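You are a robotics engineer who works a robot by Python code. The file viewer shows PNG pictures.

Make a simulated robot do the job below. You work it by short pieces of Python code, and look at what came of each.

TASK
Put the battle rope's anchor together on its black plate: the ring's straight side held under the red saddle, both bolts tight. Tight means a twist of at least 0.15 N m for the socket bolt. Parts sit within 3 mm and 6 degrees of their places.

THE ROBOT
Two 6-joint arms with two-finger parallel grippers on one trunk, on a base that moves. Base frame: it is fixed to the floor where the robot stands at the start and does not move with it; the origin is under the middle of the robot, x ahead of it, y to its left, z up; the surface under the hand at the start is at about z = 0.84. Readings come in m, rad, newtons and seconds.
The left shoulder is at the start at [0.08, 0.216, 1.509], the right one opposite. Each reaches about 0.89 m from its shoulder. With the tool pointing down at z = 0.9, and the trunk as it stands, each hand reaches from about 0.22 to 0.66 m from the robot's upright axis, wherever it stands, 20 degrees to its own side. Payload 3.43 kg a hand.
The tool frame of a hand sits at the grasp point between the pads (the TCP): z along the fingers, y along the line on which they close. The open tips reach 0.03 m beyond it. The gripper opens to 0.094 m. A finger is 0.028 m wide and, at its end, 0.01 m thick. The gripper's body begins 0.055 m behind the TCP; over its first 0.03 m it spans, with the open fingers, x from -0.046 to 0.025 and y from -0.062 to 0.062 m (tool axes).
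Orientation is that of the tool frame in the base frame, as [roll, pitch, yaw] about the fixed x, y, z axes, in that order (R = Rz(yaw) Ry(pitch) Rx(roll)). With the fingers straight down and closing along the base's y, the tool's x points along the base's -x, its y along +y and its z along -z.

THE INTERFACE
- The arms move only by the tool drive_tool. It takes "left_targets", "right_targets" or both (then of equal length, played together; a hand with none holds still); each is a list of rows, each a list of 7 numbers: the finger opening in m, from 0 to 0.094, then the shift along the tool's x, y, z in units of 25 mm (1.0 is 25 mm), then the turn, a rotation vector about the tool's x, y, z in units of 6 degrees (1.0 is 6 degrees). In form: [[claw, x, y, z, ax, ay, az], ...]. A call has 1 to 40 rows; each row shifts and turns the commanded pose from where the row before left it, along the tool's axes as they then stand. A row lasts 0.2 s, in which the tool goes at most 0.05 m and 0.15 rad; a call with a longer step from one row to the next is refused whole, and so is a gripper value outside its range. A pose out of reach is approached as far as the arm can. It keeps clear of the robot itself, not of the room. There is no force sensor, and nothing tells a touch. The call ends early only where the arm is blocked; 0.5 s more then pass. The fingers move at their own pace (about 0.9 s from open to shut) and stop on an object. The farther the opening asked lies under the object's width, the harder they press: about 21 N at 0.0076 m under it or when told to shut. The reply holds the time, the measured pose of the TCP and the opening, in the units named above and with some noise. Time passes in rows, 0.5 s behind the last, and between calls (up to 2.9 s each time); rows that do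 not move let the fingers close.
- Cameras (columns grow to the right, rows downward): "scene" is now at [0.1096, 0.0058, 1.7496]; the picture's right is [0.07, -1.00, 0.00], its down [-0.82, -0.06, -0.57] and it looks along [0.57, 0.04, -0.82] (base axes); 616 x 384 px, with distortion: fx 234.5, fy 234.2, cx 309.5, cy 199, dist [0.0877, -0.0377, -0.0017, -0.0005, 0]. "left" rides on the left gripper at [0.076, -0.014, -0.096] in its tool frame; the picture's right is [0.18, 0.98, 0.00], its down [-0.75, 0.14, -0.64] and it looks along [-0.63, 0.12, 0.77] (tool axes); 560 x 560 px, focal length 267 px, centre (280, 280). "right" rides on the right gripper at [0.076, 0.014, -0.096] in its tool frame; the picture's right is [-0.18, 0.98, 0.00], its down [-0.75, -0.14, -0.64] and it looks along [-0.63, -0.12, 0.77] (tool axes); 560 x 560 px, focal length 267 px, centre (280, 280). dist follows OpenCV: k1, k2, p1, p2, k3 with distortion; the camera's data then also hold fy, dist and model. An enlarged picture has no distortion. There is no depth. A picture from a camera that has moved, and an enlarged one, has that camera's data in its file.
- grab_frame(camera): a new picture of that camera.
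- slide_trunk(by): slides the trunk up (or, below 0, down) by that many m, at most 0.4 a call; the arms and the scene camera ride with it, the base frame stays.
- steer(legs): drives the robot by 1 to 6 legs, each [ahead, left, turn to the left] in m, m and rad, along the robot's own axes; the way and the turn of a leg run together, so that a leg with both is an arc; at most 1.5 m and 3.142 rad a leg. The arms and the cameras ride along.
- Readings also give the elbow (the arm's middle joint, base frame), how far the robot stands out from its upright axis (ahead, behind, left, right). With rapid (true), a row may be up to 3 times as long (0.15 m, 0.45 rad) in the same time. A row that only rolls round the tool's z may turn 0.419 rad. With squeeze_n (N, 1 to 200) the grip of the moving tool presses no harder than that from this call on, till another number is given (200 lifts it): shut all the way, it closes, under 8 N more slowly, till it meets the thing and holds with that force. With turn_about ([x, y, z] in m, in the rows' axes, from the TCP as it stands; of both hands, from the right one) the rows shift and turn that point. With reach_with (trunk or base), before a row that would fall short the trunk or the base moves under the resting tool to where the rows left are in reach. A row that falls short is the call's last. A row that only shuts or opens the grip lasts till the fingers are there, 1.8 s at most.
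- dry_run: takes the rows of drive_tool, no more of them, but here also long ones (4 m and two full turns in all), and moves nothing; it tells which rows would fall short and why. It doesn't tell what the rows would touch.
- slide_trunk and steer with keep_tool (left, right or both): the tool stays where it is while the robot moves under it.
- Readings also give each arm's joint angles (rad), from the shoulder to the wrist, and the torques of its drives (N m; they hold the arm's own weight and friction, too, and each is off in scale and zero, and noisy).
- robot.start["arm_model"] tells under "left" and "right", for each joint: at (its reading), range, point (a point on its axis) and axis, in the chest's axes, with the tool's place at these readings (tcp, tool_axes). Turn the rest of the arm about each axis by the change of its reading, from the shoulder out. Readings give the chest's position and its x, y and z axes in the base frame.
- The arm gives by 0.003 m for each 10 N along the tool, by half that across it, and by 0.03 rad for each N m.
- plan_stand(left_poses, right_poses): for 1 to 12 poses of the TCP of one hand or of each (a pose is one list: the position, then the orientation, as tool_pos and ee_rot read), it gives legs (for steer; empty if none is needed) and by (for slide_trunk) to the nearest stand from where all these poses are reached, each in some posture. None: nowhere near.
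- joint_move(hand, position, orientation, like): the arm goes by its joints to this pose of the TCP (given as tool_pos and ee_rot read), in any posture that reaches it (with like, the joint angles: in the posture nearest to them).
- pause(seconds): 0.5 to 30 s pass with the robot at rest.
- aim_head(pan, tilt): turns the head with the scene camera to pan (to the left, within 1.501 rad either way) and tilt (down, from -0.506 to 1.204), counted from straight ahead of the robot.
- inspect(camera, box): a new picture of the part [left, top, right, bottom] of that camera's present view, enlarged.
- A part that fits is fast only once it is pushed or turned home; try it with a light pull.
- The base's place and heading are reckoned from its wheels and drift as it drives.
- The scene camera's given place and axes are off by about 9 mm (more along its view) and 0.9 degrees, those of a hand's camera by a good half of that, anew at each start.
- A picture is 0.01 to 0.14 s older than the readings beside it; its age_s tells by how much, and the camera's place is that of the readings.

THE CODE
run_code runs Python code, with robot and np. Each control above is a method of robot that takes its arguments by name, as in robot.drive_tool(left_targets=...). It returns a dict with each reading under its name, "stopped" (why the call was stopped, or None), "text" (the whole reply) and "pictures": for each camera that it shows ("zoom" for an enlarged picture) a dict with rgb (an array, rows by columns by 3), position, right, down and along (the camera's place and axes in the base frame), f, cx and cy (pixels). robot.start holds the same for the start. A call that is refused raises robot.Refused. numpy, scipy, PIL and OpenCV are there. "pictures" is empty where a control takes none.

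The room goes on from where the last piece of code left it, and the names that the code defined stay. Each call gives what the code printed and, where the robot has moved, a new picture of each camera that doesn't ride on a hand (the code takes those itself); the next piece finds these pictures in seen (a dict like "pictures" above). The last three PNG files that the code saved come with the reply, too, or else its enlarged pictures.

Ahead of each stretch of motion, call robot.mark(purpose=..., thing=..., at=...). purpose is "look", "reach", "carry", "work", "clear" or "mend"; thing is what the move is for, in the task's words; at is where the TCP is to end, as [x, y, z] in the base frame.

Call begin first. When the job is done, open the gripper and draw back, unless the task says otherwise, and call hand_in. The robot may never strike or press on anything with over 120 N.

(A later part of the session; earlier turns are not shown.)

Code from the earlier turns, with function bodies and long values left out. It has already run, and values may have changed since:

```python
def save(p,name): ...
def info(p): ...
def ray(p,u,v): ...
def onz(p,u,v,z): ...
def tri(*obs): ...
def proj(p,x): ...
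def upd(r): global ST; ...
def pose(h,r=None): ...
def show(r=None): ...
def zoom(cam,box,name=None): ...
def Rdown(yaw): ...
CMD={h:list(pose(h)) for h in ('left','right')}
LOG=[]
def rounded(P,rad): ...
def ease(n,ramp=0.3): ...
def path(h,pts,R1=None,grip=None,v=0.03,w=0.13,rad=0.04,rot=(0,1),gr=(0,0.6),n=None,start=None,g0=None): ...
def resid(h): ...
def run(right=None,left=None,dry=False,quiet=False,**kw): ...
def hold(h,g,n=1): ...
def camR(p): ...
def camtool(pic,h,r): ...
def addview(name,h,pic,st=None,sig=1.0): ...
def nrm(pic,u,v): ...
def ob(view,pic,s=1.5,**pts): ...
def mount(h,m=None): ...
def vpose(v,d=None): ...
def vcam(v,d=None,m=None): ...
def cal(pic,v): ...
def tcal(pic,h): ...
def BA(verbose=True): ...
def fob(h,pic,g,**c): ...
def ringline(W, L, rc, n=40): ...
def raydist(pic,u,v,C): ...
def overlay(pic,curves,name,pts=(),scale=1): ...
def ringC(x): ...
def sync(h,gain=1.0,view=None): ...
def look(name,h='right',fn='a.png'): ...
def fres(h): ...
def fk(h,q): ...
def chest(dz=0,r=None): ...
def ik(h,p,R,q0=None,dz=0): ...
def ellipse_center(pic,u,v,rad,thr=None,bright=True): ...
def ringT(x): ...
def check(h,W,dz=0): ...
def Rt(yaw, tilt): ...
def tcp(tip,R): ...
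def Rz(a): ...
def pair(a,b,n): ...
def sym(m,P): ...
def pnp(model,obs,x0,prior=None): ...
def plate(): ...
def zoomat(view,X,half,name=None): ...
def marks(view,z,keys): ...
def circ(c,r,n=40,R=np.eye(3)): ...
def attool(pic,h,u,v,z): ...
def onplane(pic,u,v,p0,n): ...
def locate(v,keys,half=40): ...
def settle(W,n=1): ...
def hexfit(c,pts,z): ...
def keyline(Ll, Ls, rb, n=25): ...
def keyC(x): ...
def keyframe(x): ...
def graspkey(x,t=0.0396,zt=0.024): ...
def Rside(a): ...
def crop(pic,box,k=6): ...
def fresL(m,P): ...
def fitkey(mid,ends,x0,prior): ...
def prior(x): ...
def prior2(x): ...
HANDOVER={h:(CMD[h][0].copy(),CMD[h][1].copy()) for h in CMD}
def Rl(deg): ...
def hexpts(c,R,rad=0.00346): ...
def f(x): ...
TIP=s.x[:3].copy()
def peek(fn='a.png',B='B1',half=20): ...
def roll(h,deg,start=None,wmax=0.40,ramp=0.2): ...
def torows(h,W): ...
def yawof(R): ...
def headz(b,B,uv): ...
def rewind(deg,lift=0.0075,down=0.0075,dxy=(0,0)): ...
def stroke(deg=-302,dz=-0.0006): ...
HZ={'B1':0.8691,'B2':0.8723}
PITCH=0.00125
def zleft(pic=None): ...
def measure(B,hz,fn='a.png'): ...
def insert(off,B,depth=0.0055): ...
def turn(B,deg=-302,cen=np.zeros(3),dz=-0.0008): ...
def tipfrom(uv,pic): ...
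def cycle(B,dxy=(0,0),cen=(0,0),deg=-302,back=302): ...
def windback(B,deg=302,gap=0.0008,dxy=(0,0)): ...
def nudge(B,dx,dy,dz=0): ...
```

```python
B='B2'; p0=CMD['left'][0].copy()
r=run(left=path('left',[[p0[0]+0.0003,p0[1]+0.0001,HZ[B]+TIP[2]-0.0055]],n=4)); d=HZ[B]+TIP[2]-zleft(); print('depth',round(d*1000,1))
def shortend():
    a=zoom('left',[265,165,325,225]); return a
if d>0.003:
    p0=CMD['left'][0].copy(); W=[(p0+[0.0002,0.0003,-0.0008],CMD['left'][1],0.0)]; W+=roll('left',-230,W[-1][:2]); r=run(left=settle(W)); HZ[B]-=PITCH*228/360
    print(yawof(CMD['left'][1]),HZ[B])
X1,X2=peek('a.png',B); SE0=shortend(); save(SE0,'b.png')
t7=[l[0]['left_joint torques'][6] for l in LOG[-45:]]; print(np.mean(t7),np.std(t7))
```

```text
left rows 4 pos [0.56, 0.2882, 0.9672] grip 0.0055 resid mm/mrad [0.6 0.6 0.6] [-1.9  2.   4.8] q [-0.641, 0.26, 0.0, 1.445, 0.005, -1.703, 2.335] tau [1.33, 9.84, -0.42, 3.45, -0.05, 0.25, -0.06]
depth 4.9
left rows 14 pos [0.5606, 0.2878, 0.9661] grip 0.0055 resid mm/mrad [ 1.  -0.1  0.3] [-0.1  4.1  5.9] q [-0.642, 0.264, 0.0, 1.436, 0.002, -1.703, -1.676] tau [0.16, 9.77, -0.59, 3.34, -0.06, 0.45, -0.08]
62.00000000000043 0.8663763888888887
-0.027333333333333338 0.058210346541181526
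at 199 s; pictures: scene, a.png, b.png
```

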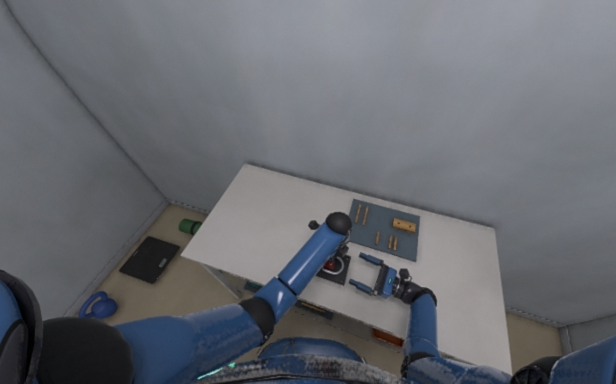

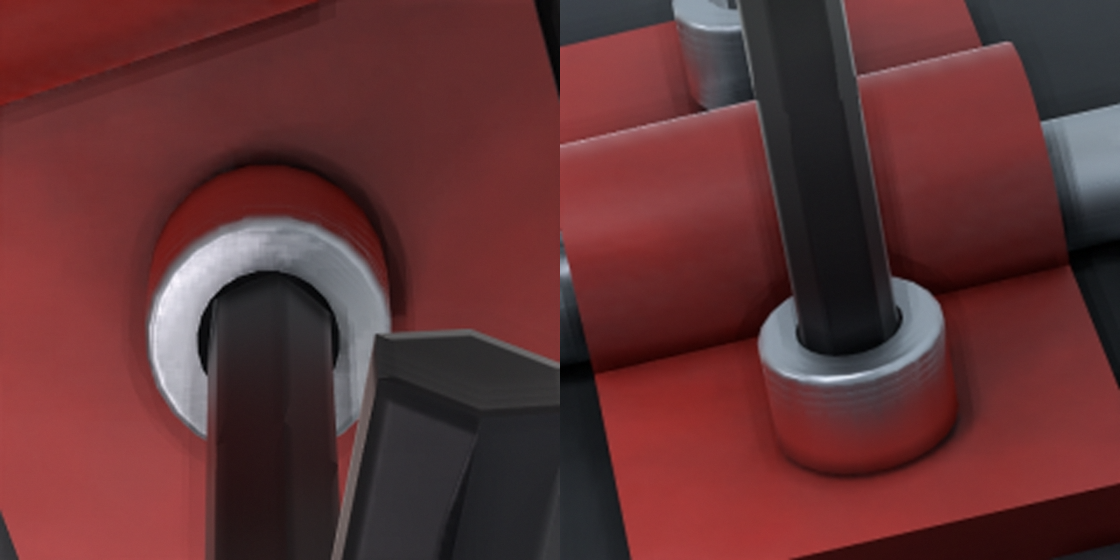

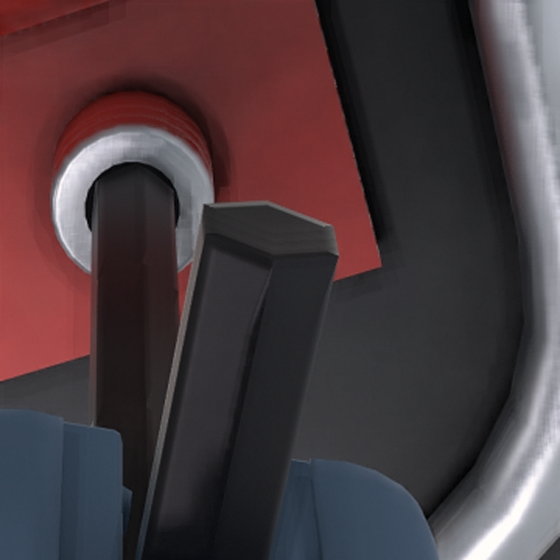

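```python
def tighten(B,step=12,ymin=-10,nmax=10,tau=-0.24):
    for i in range(nmax):
        y=(yawof(CMD['left'][1])+20)%360-20
        s=min(step,y-ymin)
        if s<2: print('end of range'); return False
        p,R=CMD['left']; r=run(left=[(p.copy(),R@Rz(np.radians(s)),0.0)],quiet=True); HZ[B]-=PITCH*s/360
        print('yaw',round(y-s,1),'tau7',r['left_joint torques'][6],'grip',r['left_grip_width'],'resid',*resid('left'))
        if r['left_joint torques'][6]<tau or r['left_grip_width']>=0.0060: return True
    return False
print(tighten('B2')); X1,X2=peek('a.png',B); SE1=shortend(); pair(SE0,SE1,'b.png')
```

```text
yaw 50.0 tau7 -0.09 grip 0.0055 resid [ 0.9 -0.3  0.3] [1.7 2.  4.3]
yaw 38.0 tau7 0.06 grip 0.0055 resid [ 0.9 -0.1  0.2] [-1.7  1.2  2.8]
yaw 26.0 tau7 -0.15 grip 0.0055 resid [ 0.9 -0.3  0.2] [-1.7  2.5  1.2]
yaw 14.0 tau7 0.03 grip 0.0055 resid [0.8 0.1 0.1] [-4.2  2.   3.7]
yaw 2.0 tau7 0.01 grip 0.0055 resid [ 0.9 -0.   0.1] [-2.7  2.9  3.1]
yaw -10.0 tau7 -0.05 grip 0.0055 resid [ 0.9 -0.   0. ] [-0.9  4.2 10.5]
end of range
False
at 202 s; pictures: scene, a.png, b.png
```

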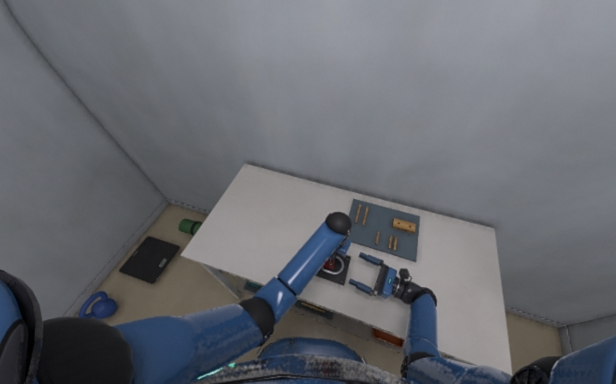

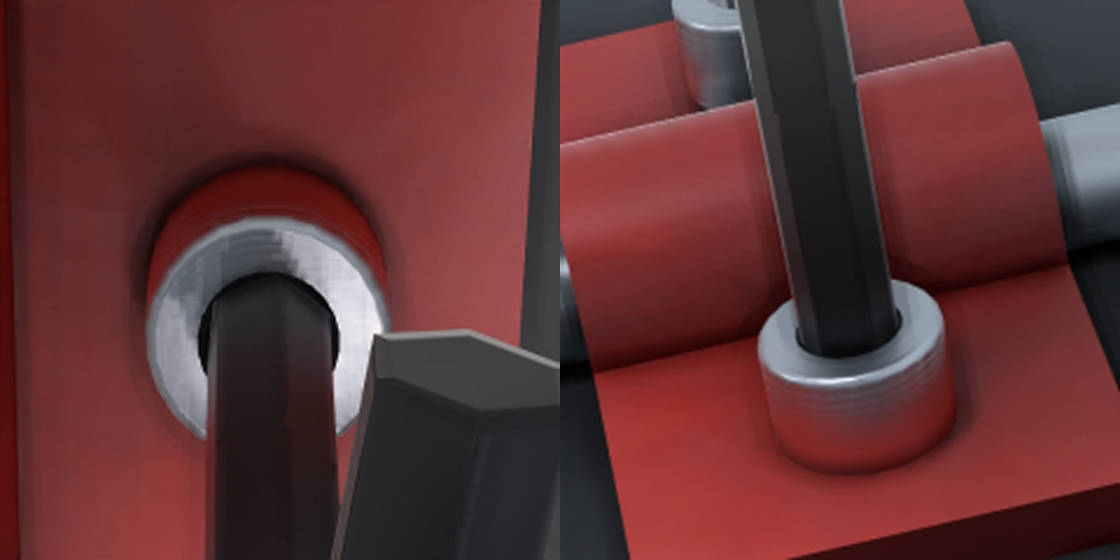

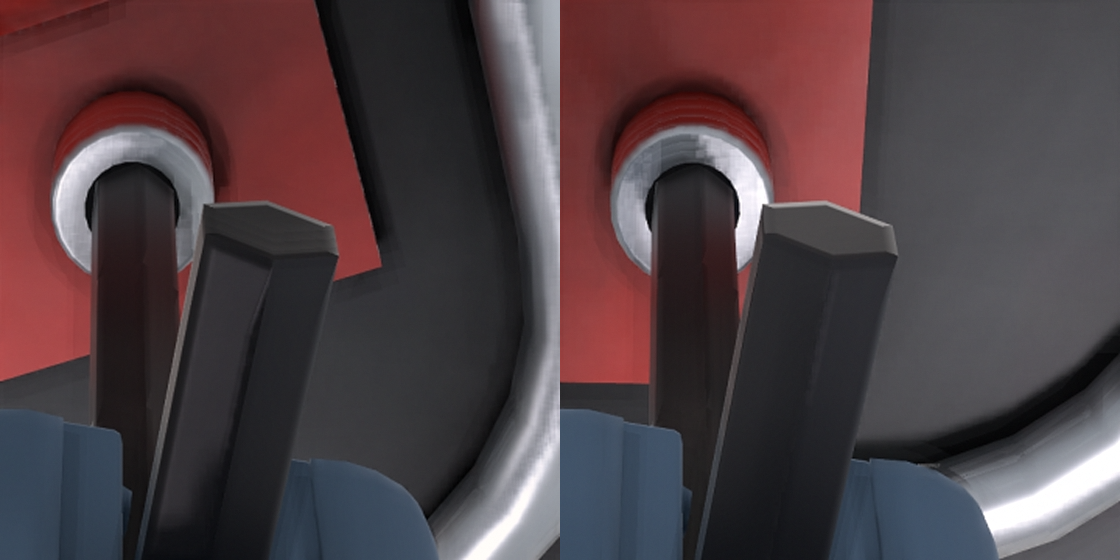

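```python
windback('B2',302,gap=0.0012); measure(B,HZ[B],'b.png'); peek('a.png',B); import os; os.remove('b.png'); print(HZ)
```

```text
left rows 22 pos [0.5599, 0.2869, 0.9711] grip 0.0055 resid mm/mrad [ 0.3 -1.  -1.1] [-4.7  0.9  6.8] q [-0.641, 0.26, 0.0, 1.457, 0.005, -1.717, 2.337] tau [0.55, 11.56, -0.65, 5.38, 0.0, 0.12, -0.09]
head in tool mm [-1.19 -0.19] fit 0.06 tip [-0.1 -0.6] gap -0.1 world move mm [-0.79  0.85]
{'B1': 0.8670166666666665, 'B2': 0.8661263888888884}
at 207 s; pictures: scene, a.png
```

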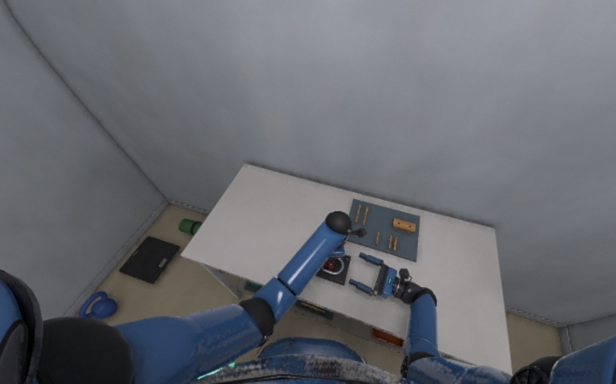

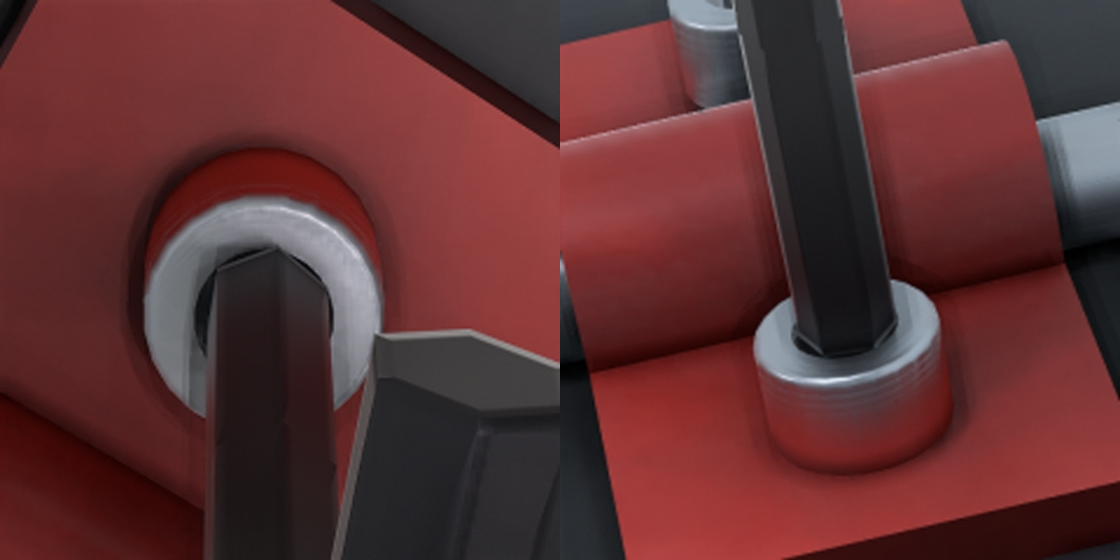

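```python
p0=CMD['left'][0].copy(); q=p0+[-0.00015,0.0005,0]
W=[(q,CMD['left'][1],0.0)]*2+path('left',[[q[0],q[1],HZ[B]+TIP[2]-0.0058]],start=(q,CMD['left'][1]),n=4)
r=run(left=W); d=HZ[B]+TIP[2]-zleft(); print('depth',round(d*1000,1))
if d>0.003: print(tighten('B2',nmax=12))
X1,X2=peek('a.png',B); SE1=shortend(); pair(SE0,SE1,'b.png')
```

```text
left rows 6 pos [0.5589, 0.2884, 0.9666] grip 0.0055 resid mm/mrad [-0.6 -0.   1.4] [-8.9 -1.9  4.8] q [-0.639, 0.255, 0.0, 1.45, 0.007, -1.7, 2.335] tau [0.5, 10.02, -1.1, 2.73, -0.13, 0.03, 0.01]
depth 4.4
yaw 280.0 tau7 0.04 grip 0.0055 resid [-0.4 -0.5  1.3] [-3.8 -1.3  7.3]
yaw 268.0 tau7 -0.21 grip 0.0055 resid [-0.3 -0.5  1.3] [-4.  -1.5  6.7]
yaw 256.0 tau7 -0.36 grip 0.0056 resid [-0.3 -0.4  1.2] [-6.9  1.1 15.1]
True
at 209 s; pictures: scene, a.png, b.png
```

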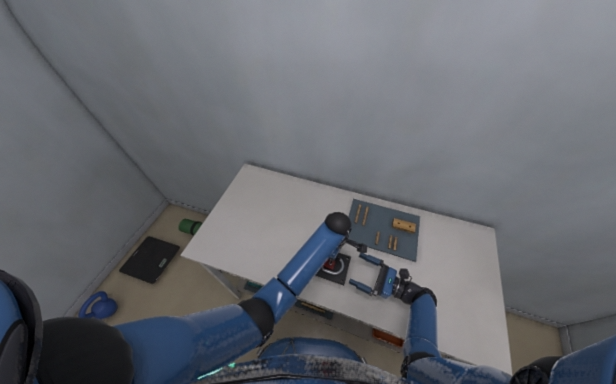

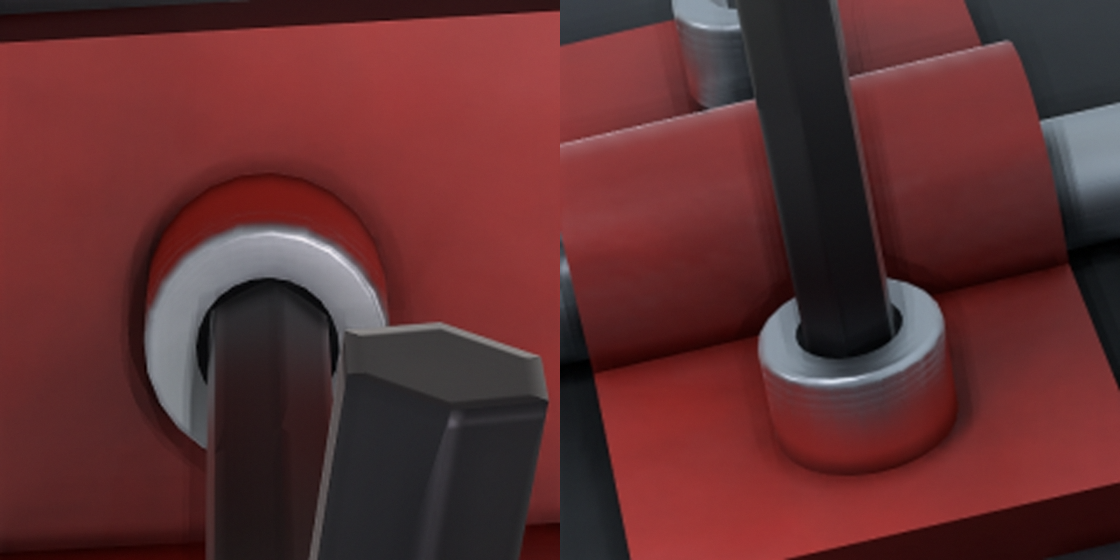

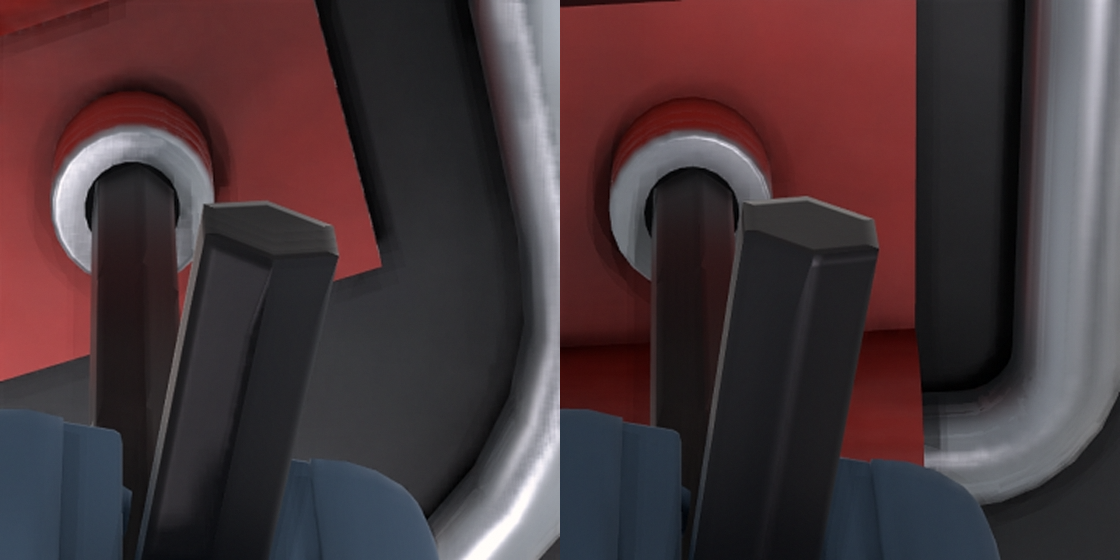

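```python
T7=[]
for i in range(2):
    r=run(left=hold('left',0.0,1),quiet=True); T7.append(r['left_joint torques'][6]); print(r['left_joint torques'],r['left_grip_width'],*resid('left'))
SE2=shortend(); pair(SE1,SE2,'b.png')
```

```text
[0.58, 10.1, -0.75, 3.33, -0.27, 0.18, -0.19] 0.0056 [-0.3 -0.3  1.2] [-5.   0.6 13.1]
[0.37, 10.7, -1.1, 3.21, -0.29, 0.17, -0.25] 0.0056 [-0.3 -0.3  1.2] [-5.   0.6 13.1]
at 210 s; pictures: scene, b.png
```

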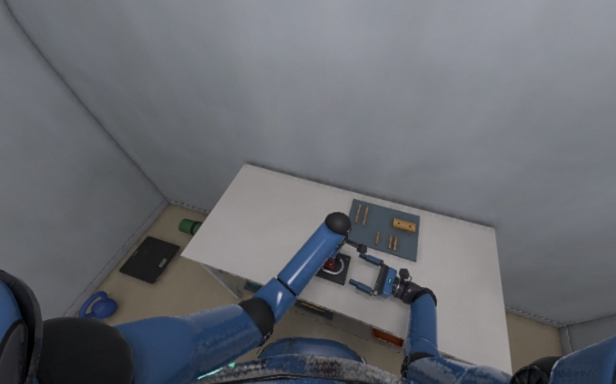

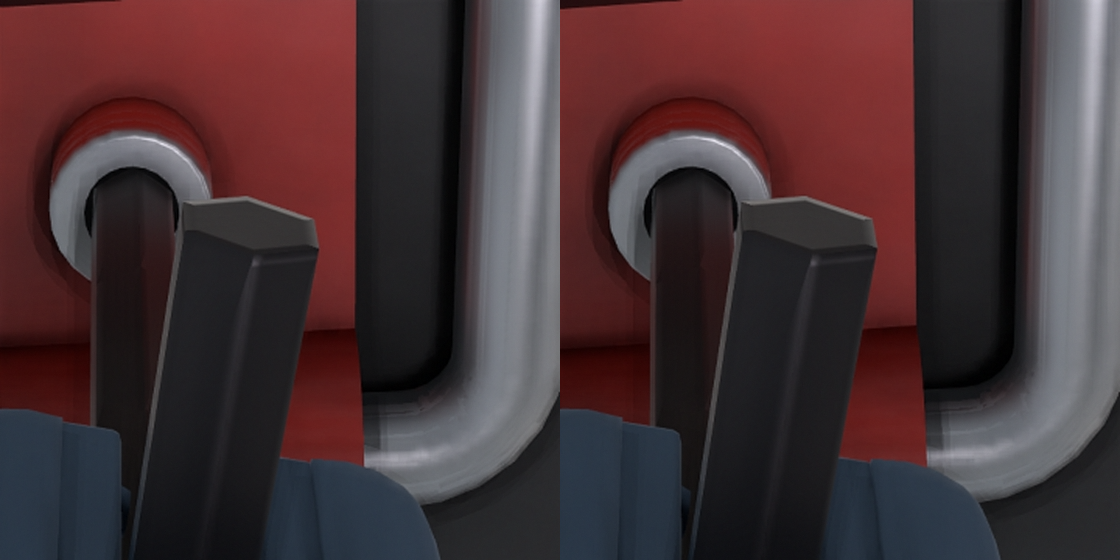

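```python
def twist(s,n=1):
    p,R=CMD['left']; r=run(left=[(p.copy(),R@Rz(np.radians(s*(k+1)/n)),0.0) for k in range(n)]+[(p.copy(),R@Rz(np.radians(s)),0.0)],quiet=True)
    print('yaw',round(yawof(CMD['left'][1]),1),'tau',r['left_joint torques'],'grip',r['left_grip_width'],'resid',*resid('left')); return r
twist(5); twist(5)
SE3=shortend(); pair(SE2,SE3,'b.png'); X1,X2=peek('a.png','B2')
```

```text
yaw 251.0 tau [1.82, 10.82, -0.72, 3.1, -0.19, 0.08, -0.34] grip 0.0058 resid [-0.3 -0.4  1.2] [-3.3  2.8 15.4]
yaw 246.0 tau [0.22, 9.37, -1.06, 3.65, 0.06, 0.05, -0.52] grip 0.0063 resid [-0.3 -0.5  1.2] [-3.8 -1.2 17.7]
at 211 s; pictures: scene, b.png, a.png
```

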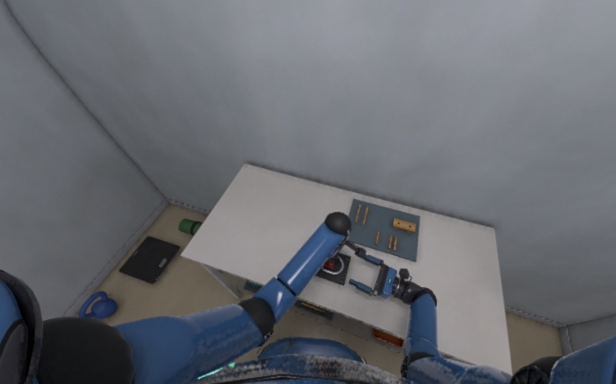

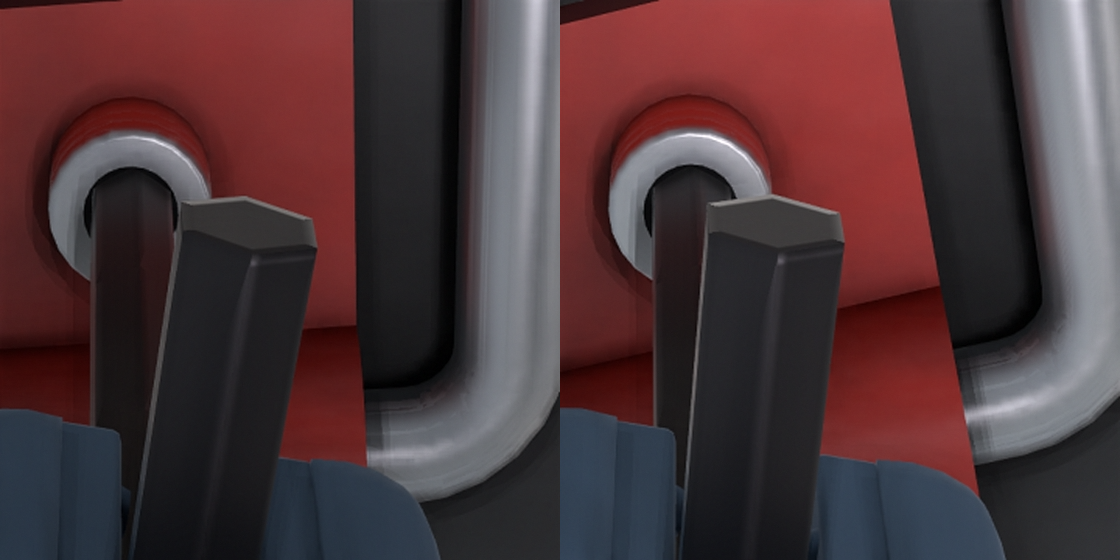

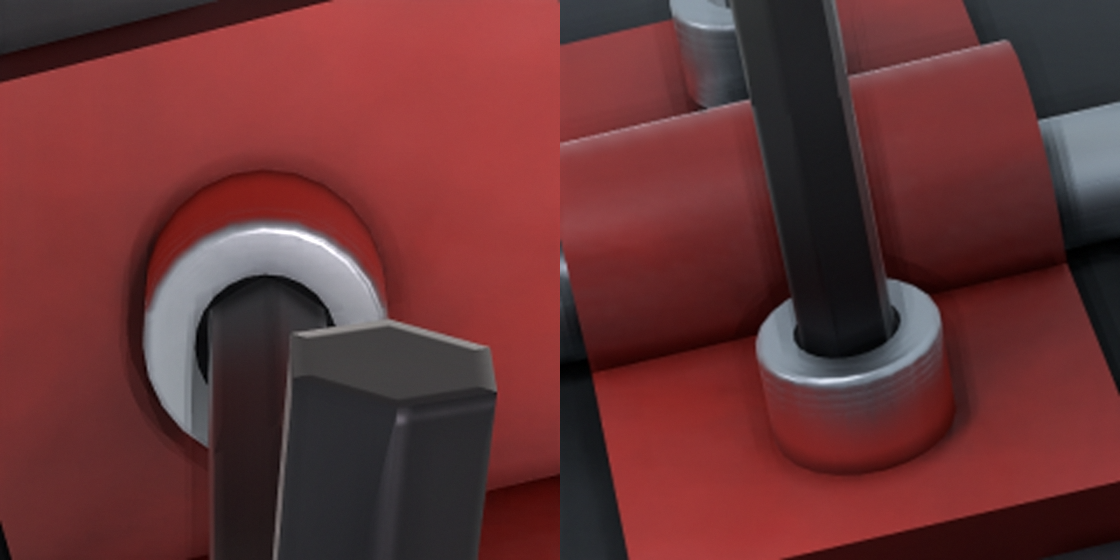

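```python
p0,R0_=CMD['left']; p0=p0.copy()
W=[(p0+[0,0,0.0008],R0_@Rz(np.radians(-6.5)),0.0)]*2
W+=path('left',[[p0[0],p0[1],0.9785]],start=W[-1][:2],n=3)
H=np.array([0.5597,0.3379,HZ['B1']+TIP[2]+0.0012])
Wt=path('left',[[p0[0],p0[1]+0.004,0.9805],[H[0],H[1]-0.003,0.9805],[H[0],H[1],0.976],H],Rl(304),start=W[-1][:2],n=10,rad=0.004,rot=(0,0.85))
W+=Wt
robot.mark(purpose='carry',thing='the hex key',at=H.tolist())
r=run(left=settle(W,2)); B='B1'; measure(B,HZ[B],'b.png'); peek('a.png',B); os.remove('b.png'); print(yawof(CMD['left'][1]))
```

```text
left rows 17 pos [0.5598, 0.3361, 0.9717] grip 0.0055 resid mm/mrad [ 0.1 -1.8 -1.4] [0.5 1.1 0.4] q [-0.536, 0.213, 0.0, 1.524, 0.0, -1.737, 2.435] tau [0.59, 11.67, -1.05, 4.84, -0.06, 0.3, -0.04]
head in tool mm [-0.17  0.01] fit 0.04 tip [0.3 0.3] gap -0.3 world move mm [-0.02  0.56]
304.00000000000006
at 215 s; pictures: scene, a.png
```

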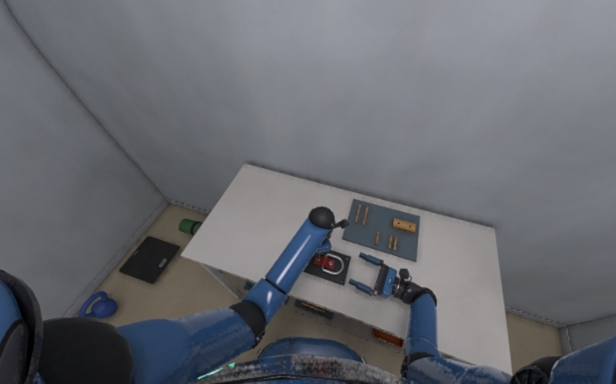

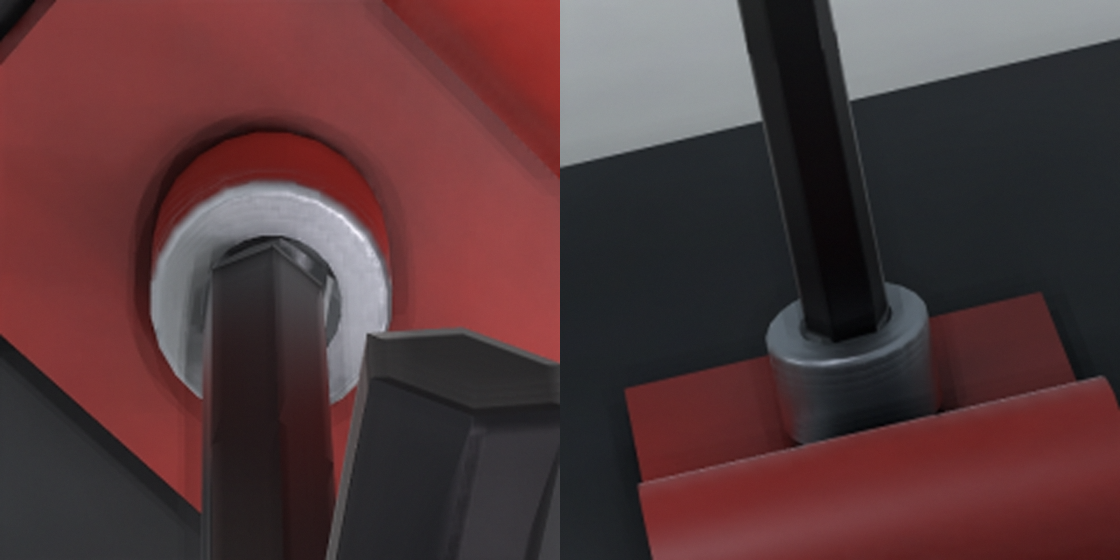

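```python
robot.mark(purpose='work',thing='the first bolt',at=[0.5602,0.3374,0.966]); nudge('B1',-0.0003,-0.0006,0)
```

```text
left rows 3 pos [0.5599, 0.3362, 0.9718] grip 0.0055 resid mm/mrad [ 0.5 -1.1 -1.3] [ 0.5  1.1 -1.6] q [-0.536, 0.213, 0.0, 1.524, 0.0, -1.738, 2.435] tau [0.83, 11.8, -1.31, 4.29, -0.1, 0.21, 0.03]
head in tool mm [-0.18  0.04] fit 0.03 tip [0.3 0.3] gap -0.3 world move mm [-0.06  0.54]
at 215 s; pictures: scene, a.png
```

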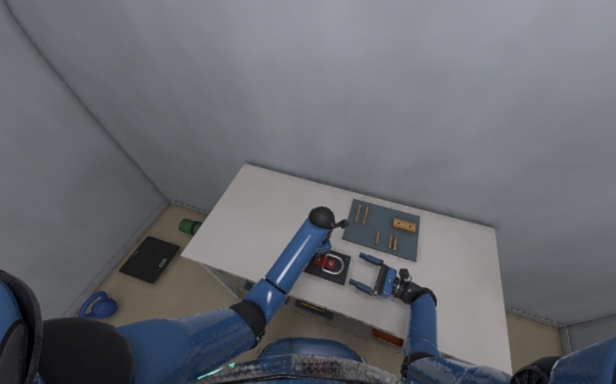

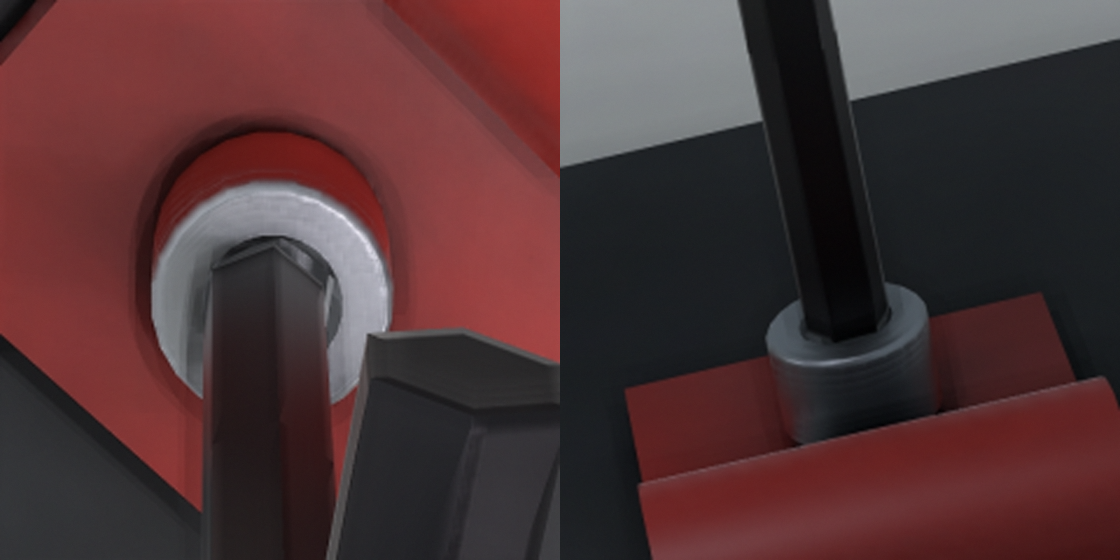

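```python
nudge('B1',-0.0005,-0.0003,-0.0002)
```

```text
left rows 3 pos [0.5593, 0.3368, 0.9725] grip 0.0055 resid mm/mrad [ 0.4 -0.2 -0.4] [ 1.7 -0.8 -1.6] q [-0.538, 0.211, 0.0, 1.529, -0.002, -1.74, 2.436] tau [0.84, 11.96, -1.06, 4.54, -0.01, 0.16, 0.05]
head in tool mm [-0.06 -0.74] fit 0.04 tip [ 0.6 -0.3] gap 0.5 world move mm [-0.01  0.79]
at 216 s; pictures: scene, a.png
```

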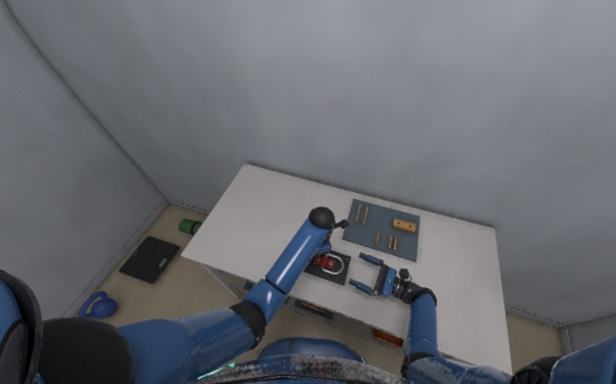

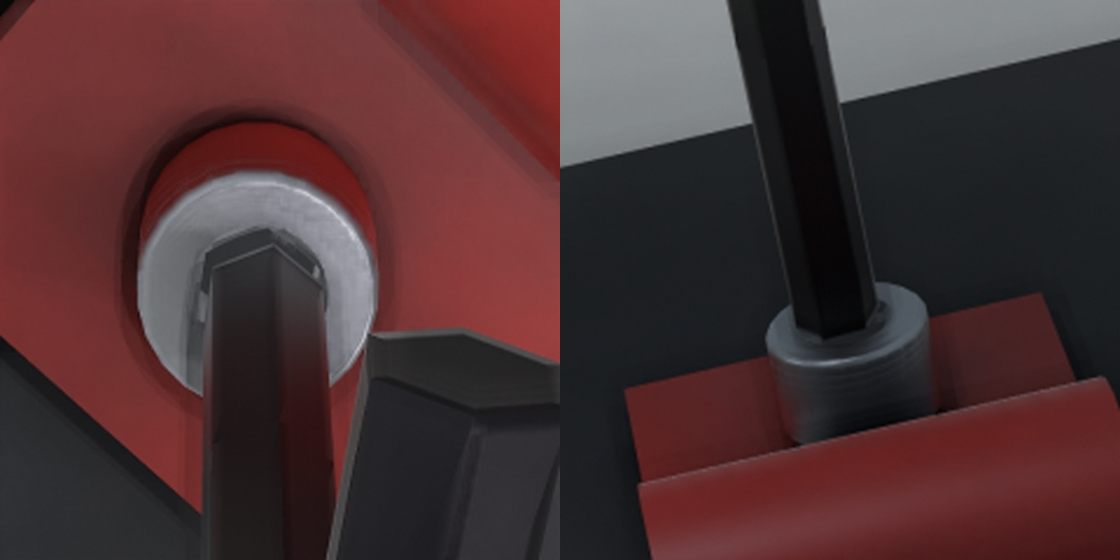

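```python
cycle('B1',dxy=(0.0003,-0.0001),cen=(0.0003,0.0005),deg=-242,back=242)
```

```text
left rows 4 pos [0.5588, 0.3359, 0.9664] grip 0.0055 resid mm/mrad [-0.4 -1.  -0.3] [ 2.8 -2.4 -0.6] q [-0.541, 0.209, 0.0, 1.515, -0.005, -1.723, 2.438] tau [-0.7, 10.15, -0.73, 4.61, 0.28, 0.14, 0.06]
depth 5.1
left rows 14 pos [0.5601, 0.3376, 0.9664] grip 0.0055 resid mm/mrad [0.6 0.2 0.5] [-3.  -1.4 -0.1] q [-0.534, 0.213, 0.0, 1.508, 0.002, -1.719, -1.789] tau [0.42, 10.62, -0.37, 3.31, 0.23, -0.14, -0.09]
depth after 4.6
left rows 19 pos [0.5603, 0.337, 0.9698] grip 0.0055 resid mm/mrad [ 0.8 -0.4 -2.1] [2.  0.6 1.4] q [-0.538, 0.213, 0.0, 1.52, 0.0, -1.735, 2.438] tau [0.21, 11.08, -0.53, 5.29, 0.2, 0.2, -0.1]
head in tool mm [-0.42 -0.24] fit 0.04 tip [0.  0.2] gap -0.7 world move mm [0.13 0.59]
HZ 0.8661833333333332
at 224 s; pictures: scene, a.png
```

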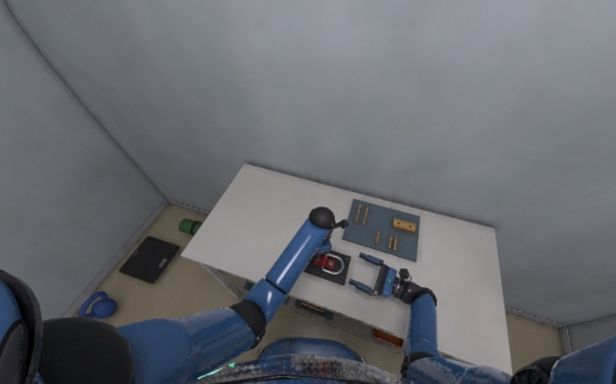

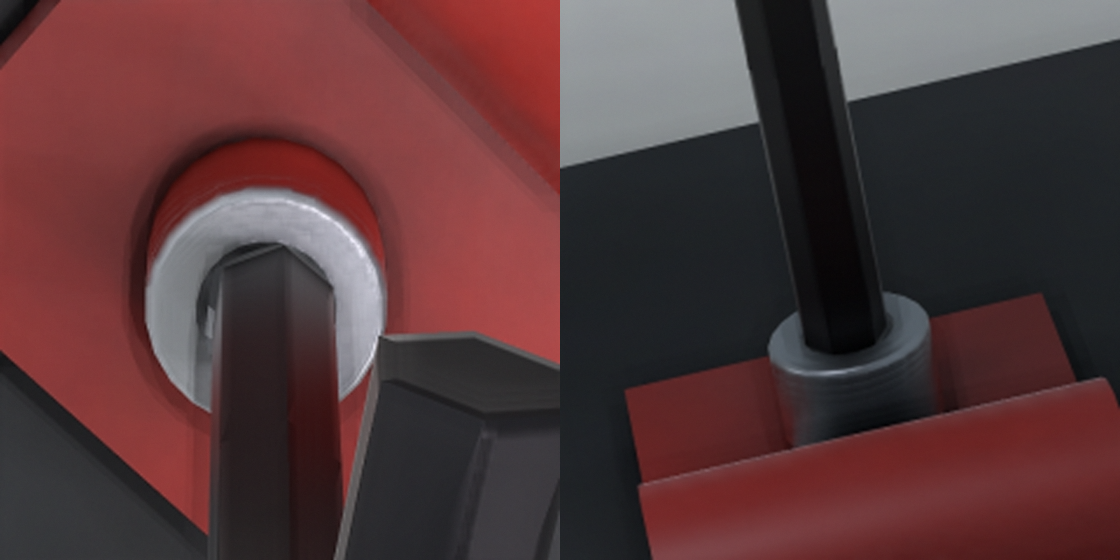

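```python
B='B1'; p0=CMD['left'][0].copy()
r=run(left=path('left',[[p0[0]+0.0003,p0[1]+0.0003,HZ[B]+TIP[2]-0.0058]],n=4)); d=HZ[B]+TIP[2]-zleft(); print('depth',round(d*1000,1))
SE0=shortend()
if d>0.003: print(tighten('B1',nmax=14,ymin=0))
X1,X2=peek('a.png',B); SE1=shortend(); pair(SE0,SE1,'b.png')
```

```text
left rows 4 pos [0.5599, 0.3365, 0.9666] grip 0.0055 resid mm/mrad [ 0.1 -1.2  1.3] [-0.1  1.9  1.4] q [-0.534, 0.215, 0.0, 1.503, 0.002, -1.719, 2.436] tau [0.43, 10.43, -0.68, 3.95, 0.06, 0.35, -0.07]
depth 4.8
yaw 292.0 tau7 -0.03 grip 0.0055 resid [ 0.4 -1.3  1.3] [0.3 1.9 6.8]
yaw 280.0 tau7 -0.08 grip 0.0055 resid [ 0.5 -1.2  1.2] [-1.3  1.4  4.3]
yaw 268.0 tau7 -0.02 grip 0.0055 resid [ 0.3 -1.2  1.2] [-3.  -0.5  3.7]
yaw 256.0 tau7 -0.01 grip 0.0055 resid [ 0.5 -1.2  1.1] [-2.3  3.2  4.1]
yaw 244.0 tau7 -0.1 grip 0.0055 resid [ 0.4 -0.8  1.1] [-7.5  2.9 11.6]
yaw 232.0 tau7 -0.27 grip 0.0056 resid [ 0.  -0.8  1. ] [-7.3  3.6 16. ]
True
at 228 s; pictures: scene, a.png, b.png
```

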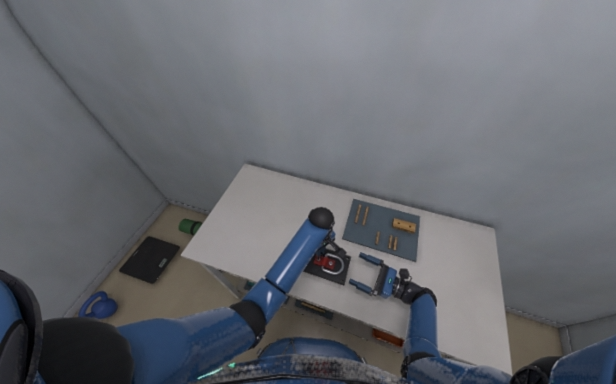

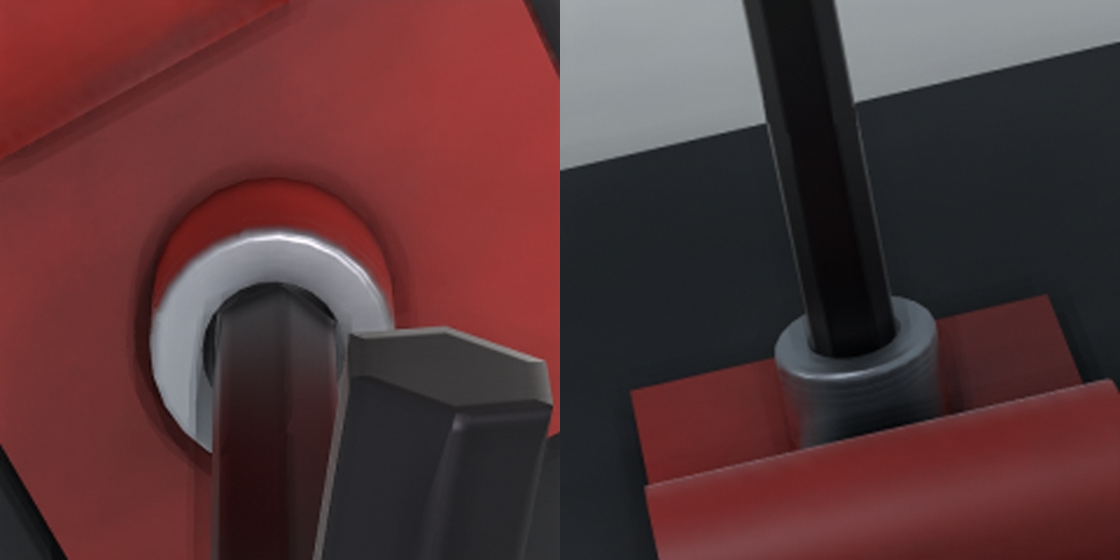

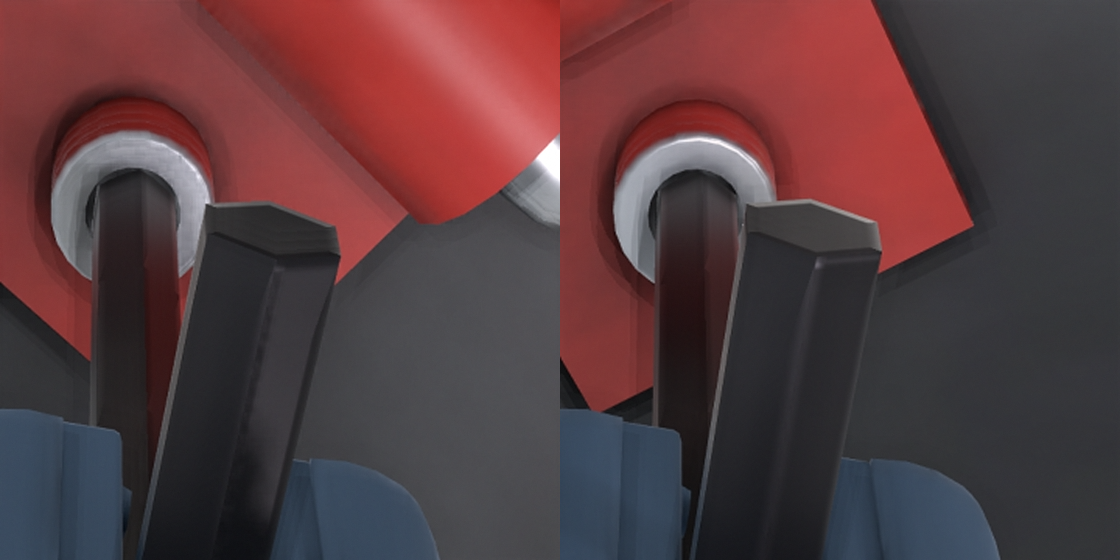

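```python
twist(9,2)
SE3=shortend(); pair(SE1,SE3,'b.png'); X1,X2=peek('a.png','B1')
```

```text
yaw 223.0 tau [-0.34, 10.4, -0.55, 4.41, -0.12, 0.49, -0.32] grip 0.006 resid [ 0.1 -1.1  1. ] [ 0.5  3.2 18.1]
at 229 s; pictures: scene, b.png, a.png
```

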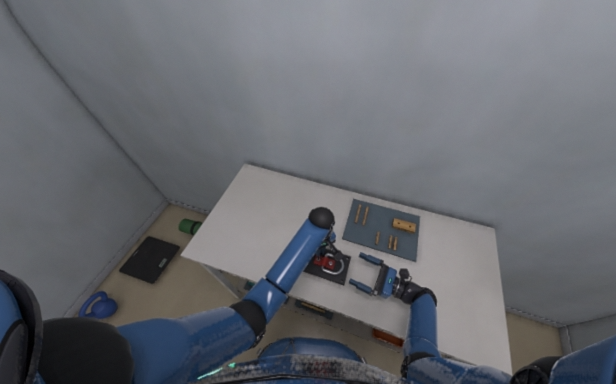

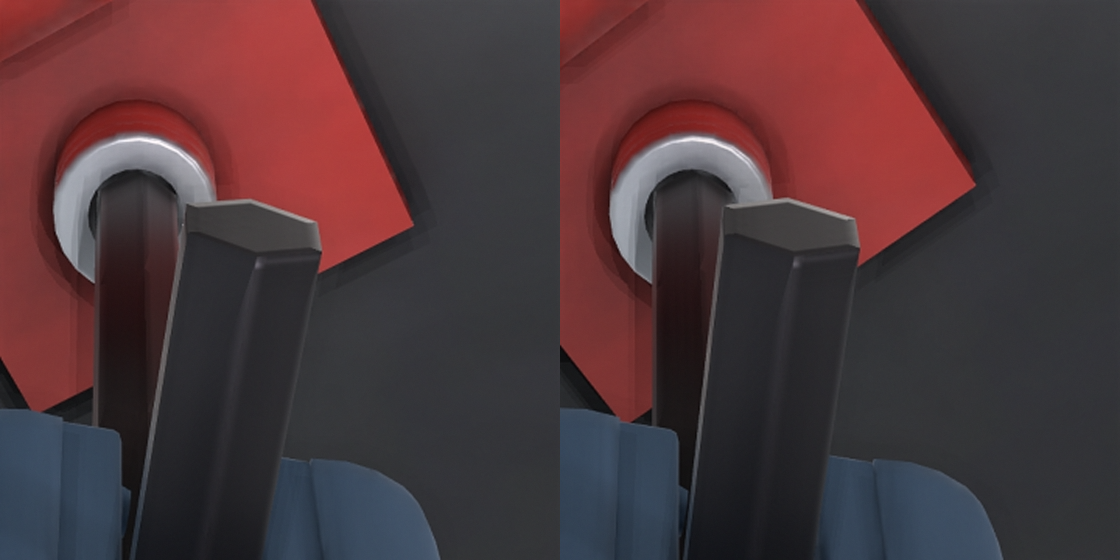

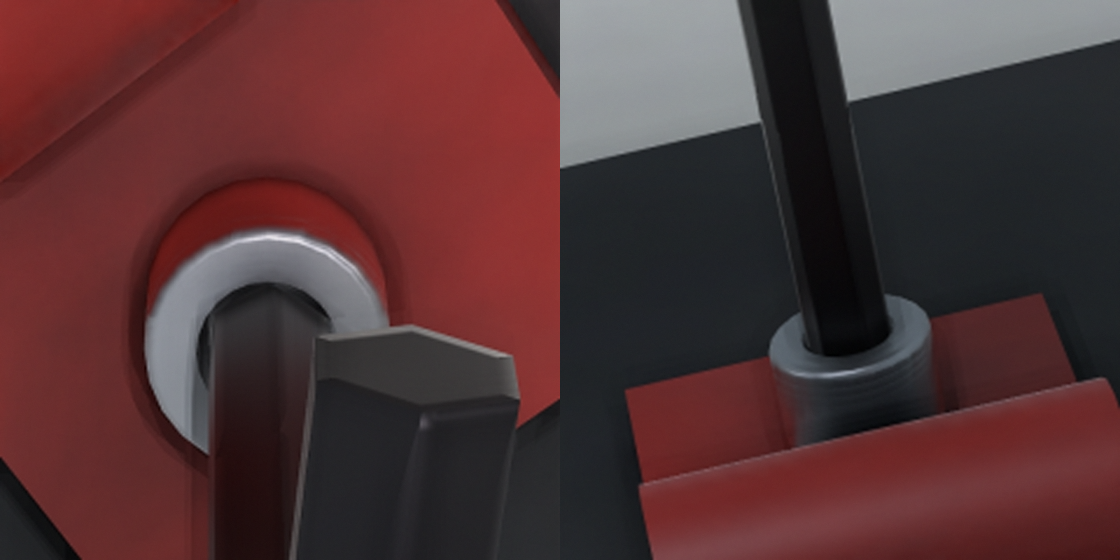

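```python
p0,R0_=CMD['left']; p0=p0.copy()
WL=[(p0+[0,0,0.0008],R0_@Rz(np.radians(-5.5)),0.0)]*2
WL+=path('left',[[p0[0],p0[1],0.9775]],start=WL[-1][:2],n=2)
HL=np.array([0.6018,0.3001,0.9985])
WL+=path('left',[[p0[0]+0.003,p0[1]-0.003,0.992],HL],Rl(177),start=WL[-1][:2],n=9,rad=0.008)
TR,RR_=HANDOVER['right']; pre=TR-0.025*RR_[:,2]
WR=hold('right',0.094,4)+path('right',[pre-0.02*RR_[:,2],pre],RR_,grip=0.022,n=10,rad=0.01,gr=(0,0.8))
WR+=path('right',[TR],start=WR[-1][:2],g0=0.022,n=4)
print(len(WL),len(WR))
if check('right',WR)>0 and check('left',WL)>0:
    robot.mark(purpose='carry',thing='the hex key',at=HL.tolist())
    r=run(right=settle(WR),left=WL)
    look('v40',fn='b.png'); look('l6','left',fn='c.png'); V3=zoom('right',[180,160,340,320],'a.png')
```

```text
13 18
min margin (np.float64(0.334), 5, array([0.546, 0.172, 0.93 ])) end q [ 0.15  0.1   0.    0.89  1.7  -1.37  0.98]
min margin (np.float64(0.215), 5, array([0.567, 0.331, 0.993])) end q [-0.58  0.37  0.    1.39  0.   -1.76  0.27]
right rows 19 pos [0.598, 0.2751, 0.9445] grip 0.0216 resid mm/mrad [ 1.  -0.1 -0.5] [-0.3 -0.7 -2.6] q [0.157, 0.099, 0.0, 0.892, 1.696, -1.381, 0.979] tau [-1.28, 10.83, -0.6, 5.83, 1.0, -0.5, 0.0]
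left rows 19 pos [0.6014, 0.3011, 0.9971] grip 0.0051 resid mm/mrad [-0.4  1.  -1.4] [-1.7 -2.9  5.8] q [-0.585, 0.363, 0.0, 1.389, 0.002, -1.749, 0.276] tau [0.54, 13.94, -0.44, 4.85, -0.01, 0.12, 0.07]
at 233 s; pictures: scene, b.png, c.png, a.png
```

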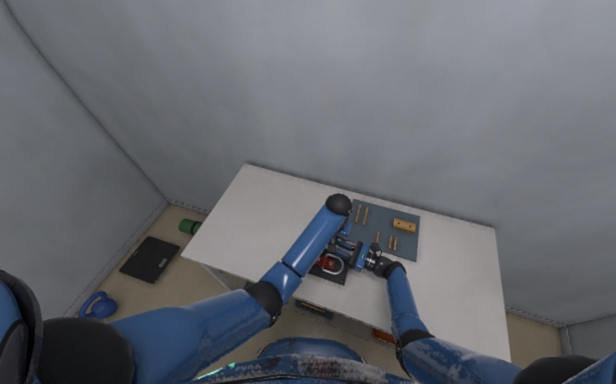

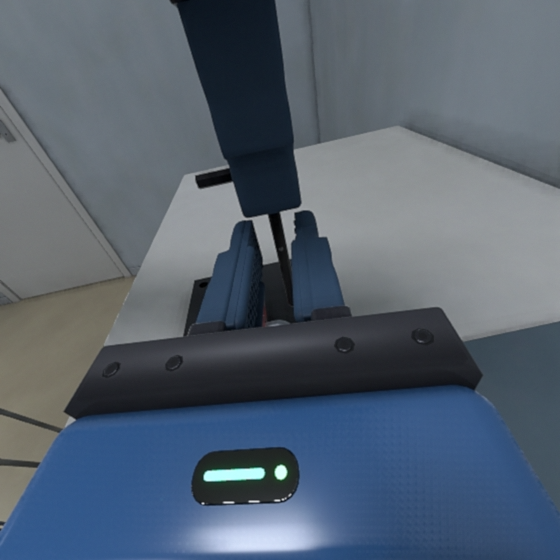

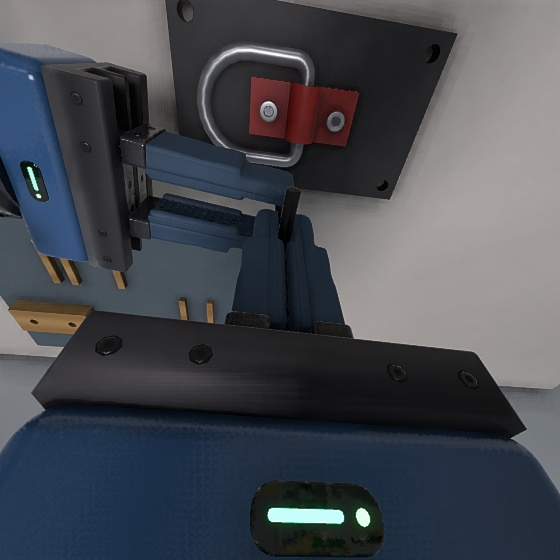

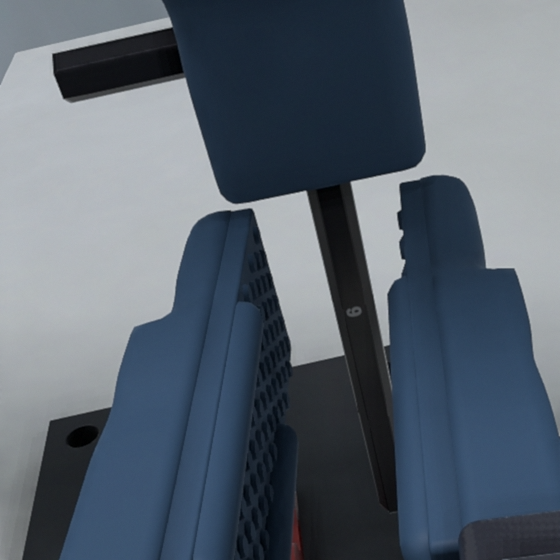

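```python
c=tcal(V3,'right'); a=onz(c,329,190,0.0255); b=onz(c,378,440,0.0255); print(a,b,onz(c,61,76,0.0235))
pR,RR=vpose('v40'); pL,RLv=vpose('l6'); print(RR.T@(pL+RLv@[0,0,0.052]-pR))
ym=a[1]+(b[1]-a[1])*(0-a[0])/(b[0]-a[0]); T=CMD['right'][0]+RR@[0,ym,0]; print(ym)
r=run(right=[(T,CMD['right'][1],0.012),(T,CMD['right'][1],0.002),(T,CMD['right'][1],0.002),(T,CMD['right'][1],0.002)])
if r['right_grip_width']>0.004:
    robot.mark(purpose='clear',thing='the hex key',at=[0.60,0.31,1.04])
    p0=CMD['left'][0].copy()
    W=hold('left',0.024,2)+path('left',[p0+[0,0,0.042]],g0=0.024,n=5)
    r=run(left=settle(W)); print(r['right_grip_width'])
    look('v41',fn=None); look('l7','left',fn='c.png'); V4=zoom('right',[180,95,320,235],'a.png'); U20=zoom('left',[235,155,335,255],'b.png')
```

```text
[0.0164 0.0012 0.0255] [-0.0341  0.0004  0.0255] [ 0.0403 -0.0309  0.0235]
[0.0003 0.0006 0.0257]
0.0009382664375176938
right rows 4 pos [0.6, 0.274, 0.9449] grip 0.0063 resid mm/mrad [ 2.1 -1.1 -0.1] [-0.9 -2.6  0.4] q [0.157, 0.101, 0.0, 0.892, 1.696, -1.381, 0.979] tau [-0.65, 10.98, 0.03, 6.27, 1.0, -0.5, 0.1]
left rows 8 pos [0.6033, 0.3002, 1.0388] grip 0.0235 resid mm/mrad [ 1.5  0.1 -1.7] [-1.7 -2.9  5.8] q [-0.585, 0.38, 0.0, 1.497, 0.002, -1.876, 0.276] tau [0.16, 14.01, -0.31, 4.89, 0.0, 0.03, 0.05]
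0.0063
at 237 s; pictures: scene, c.png, a.png, b.png
```

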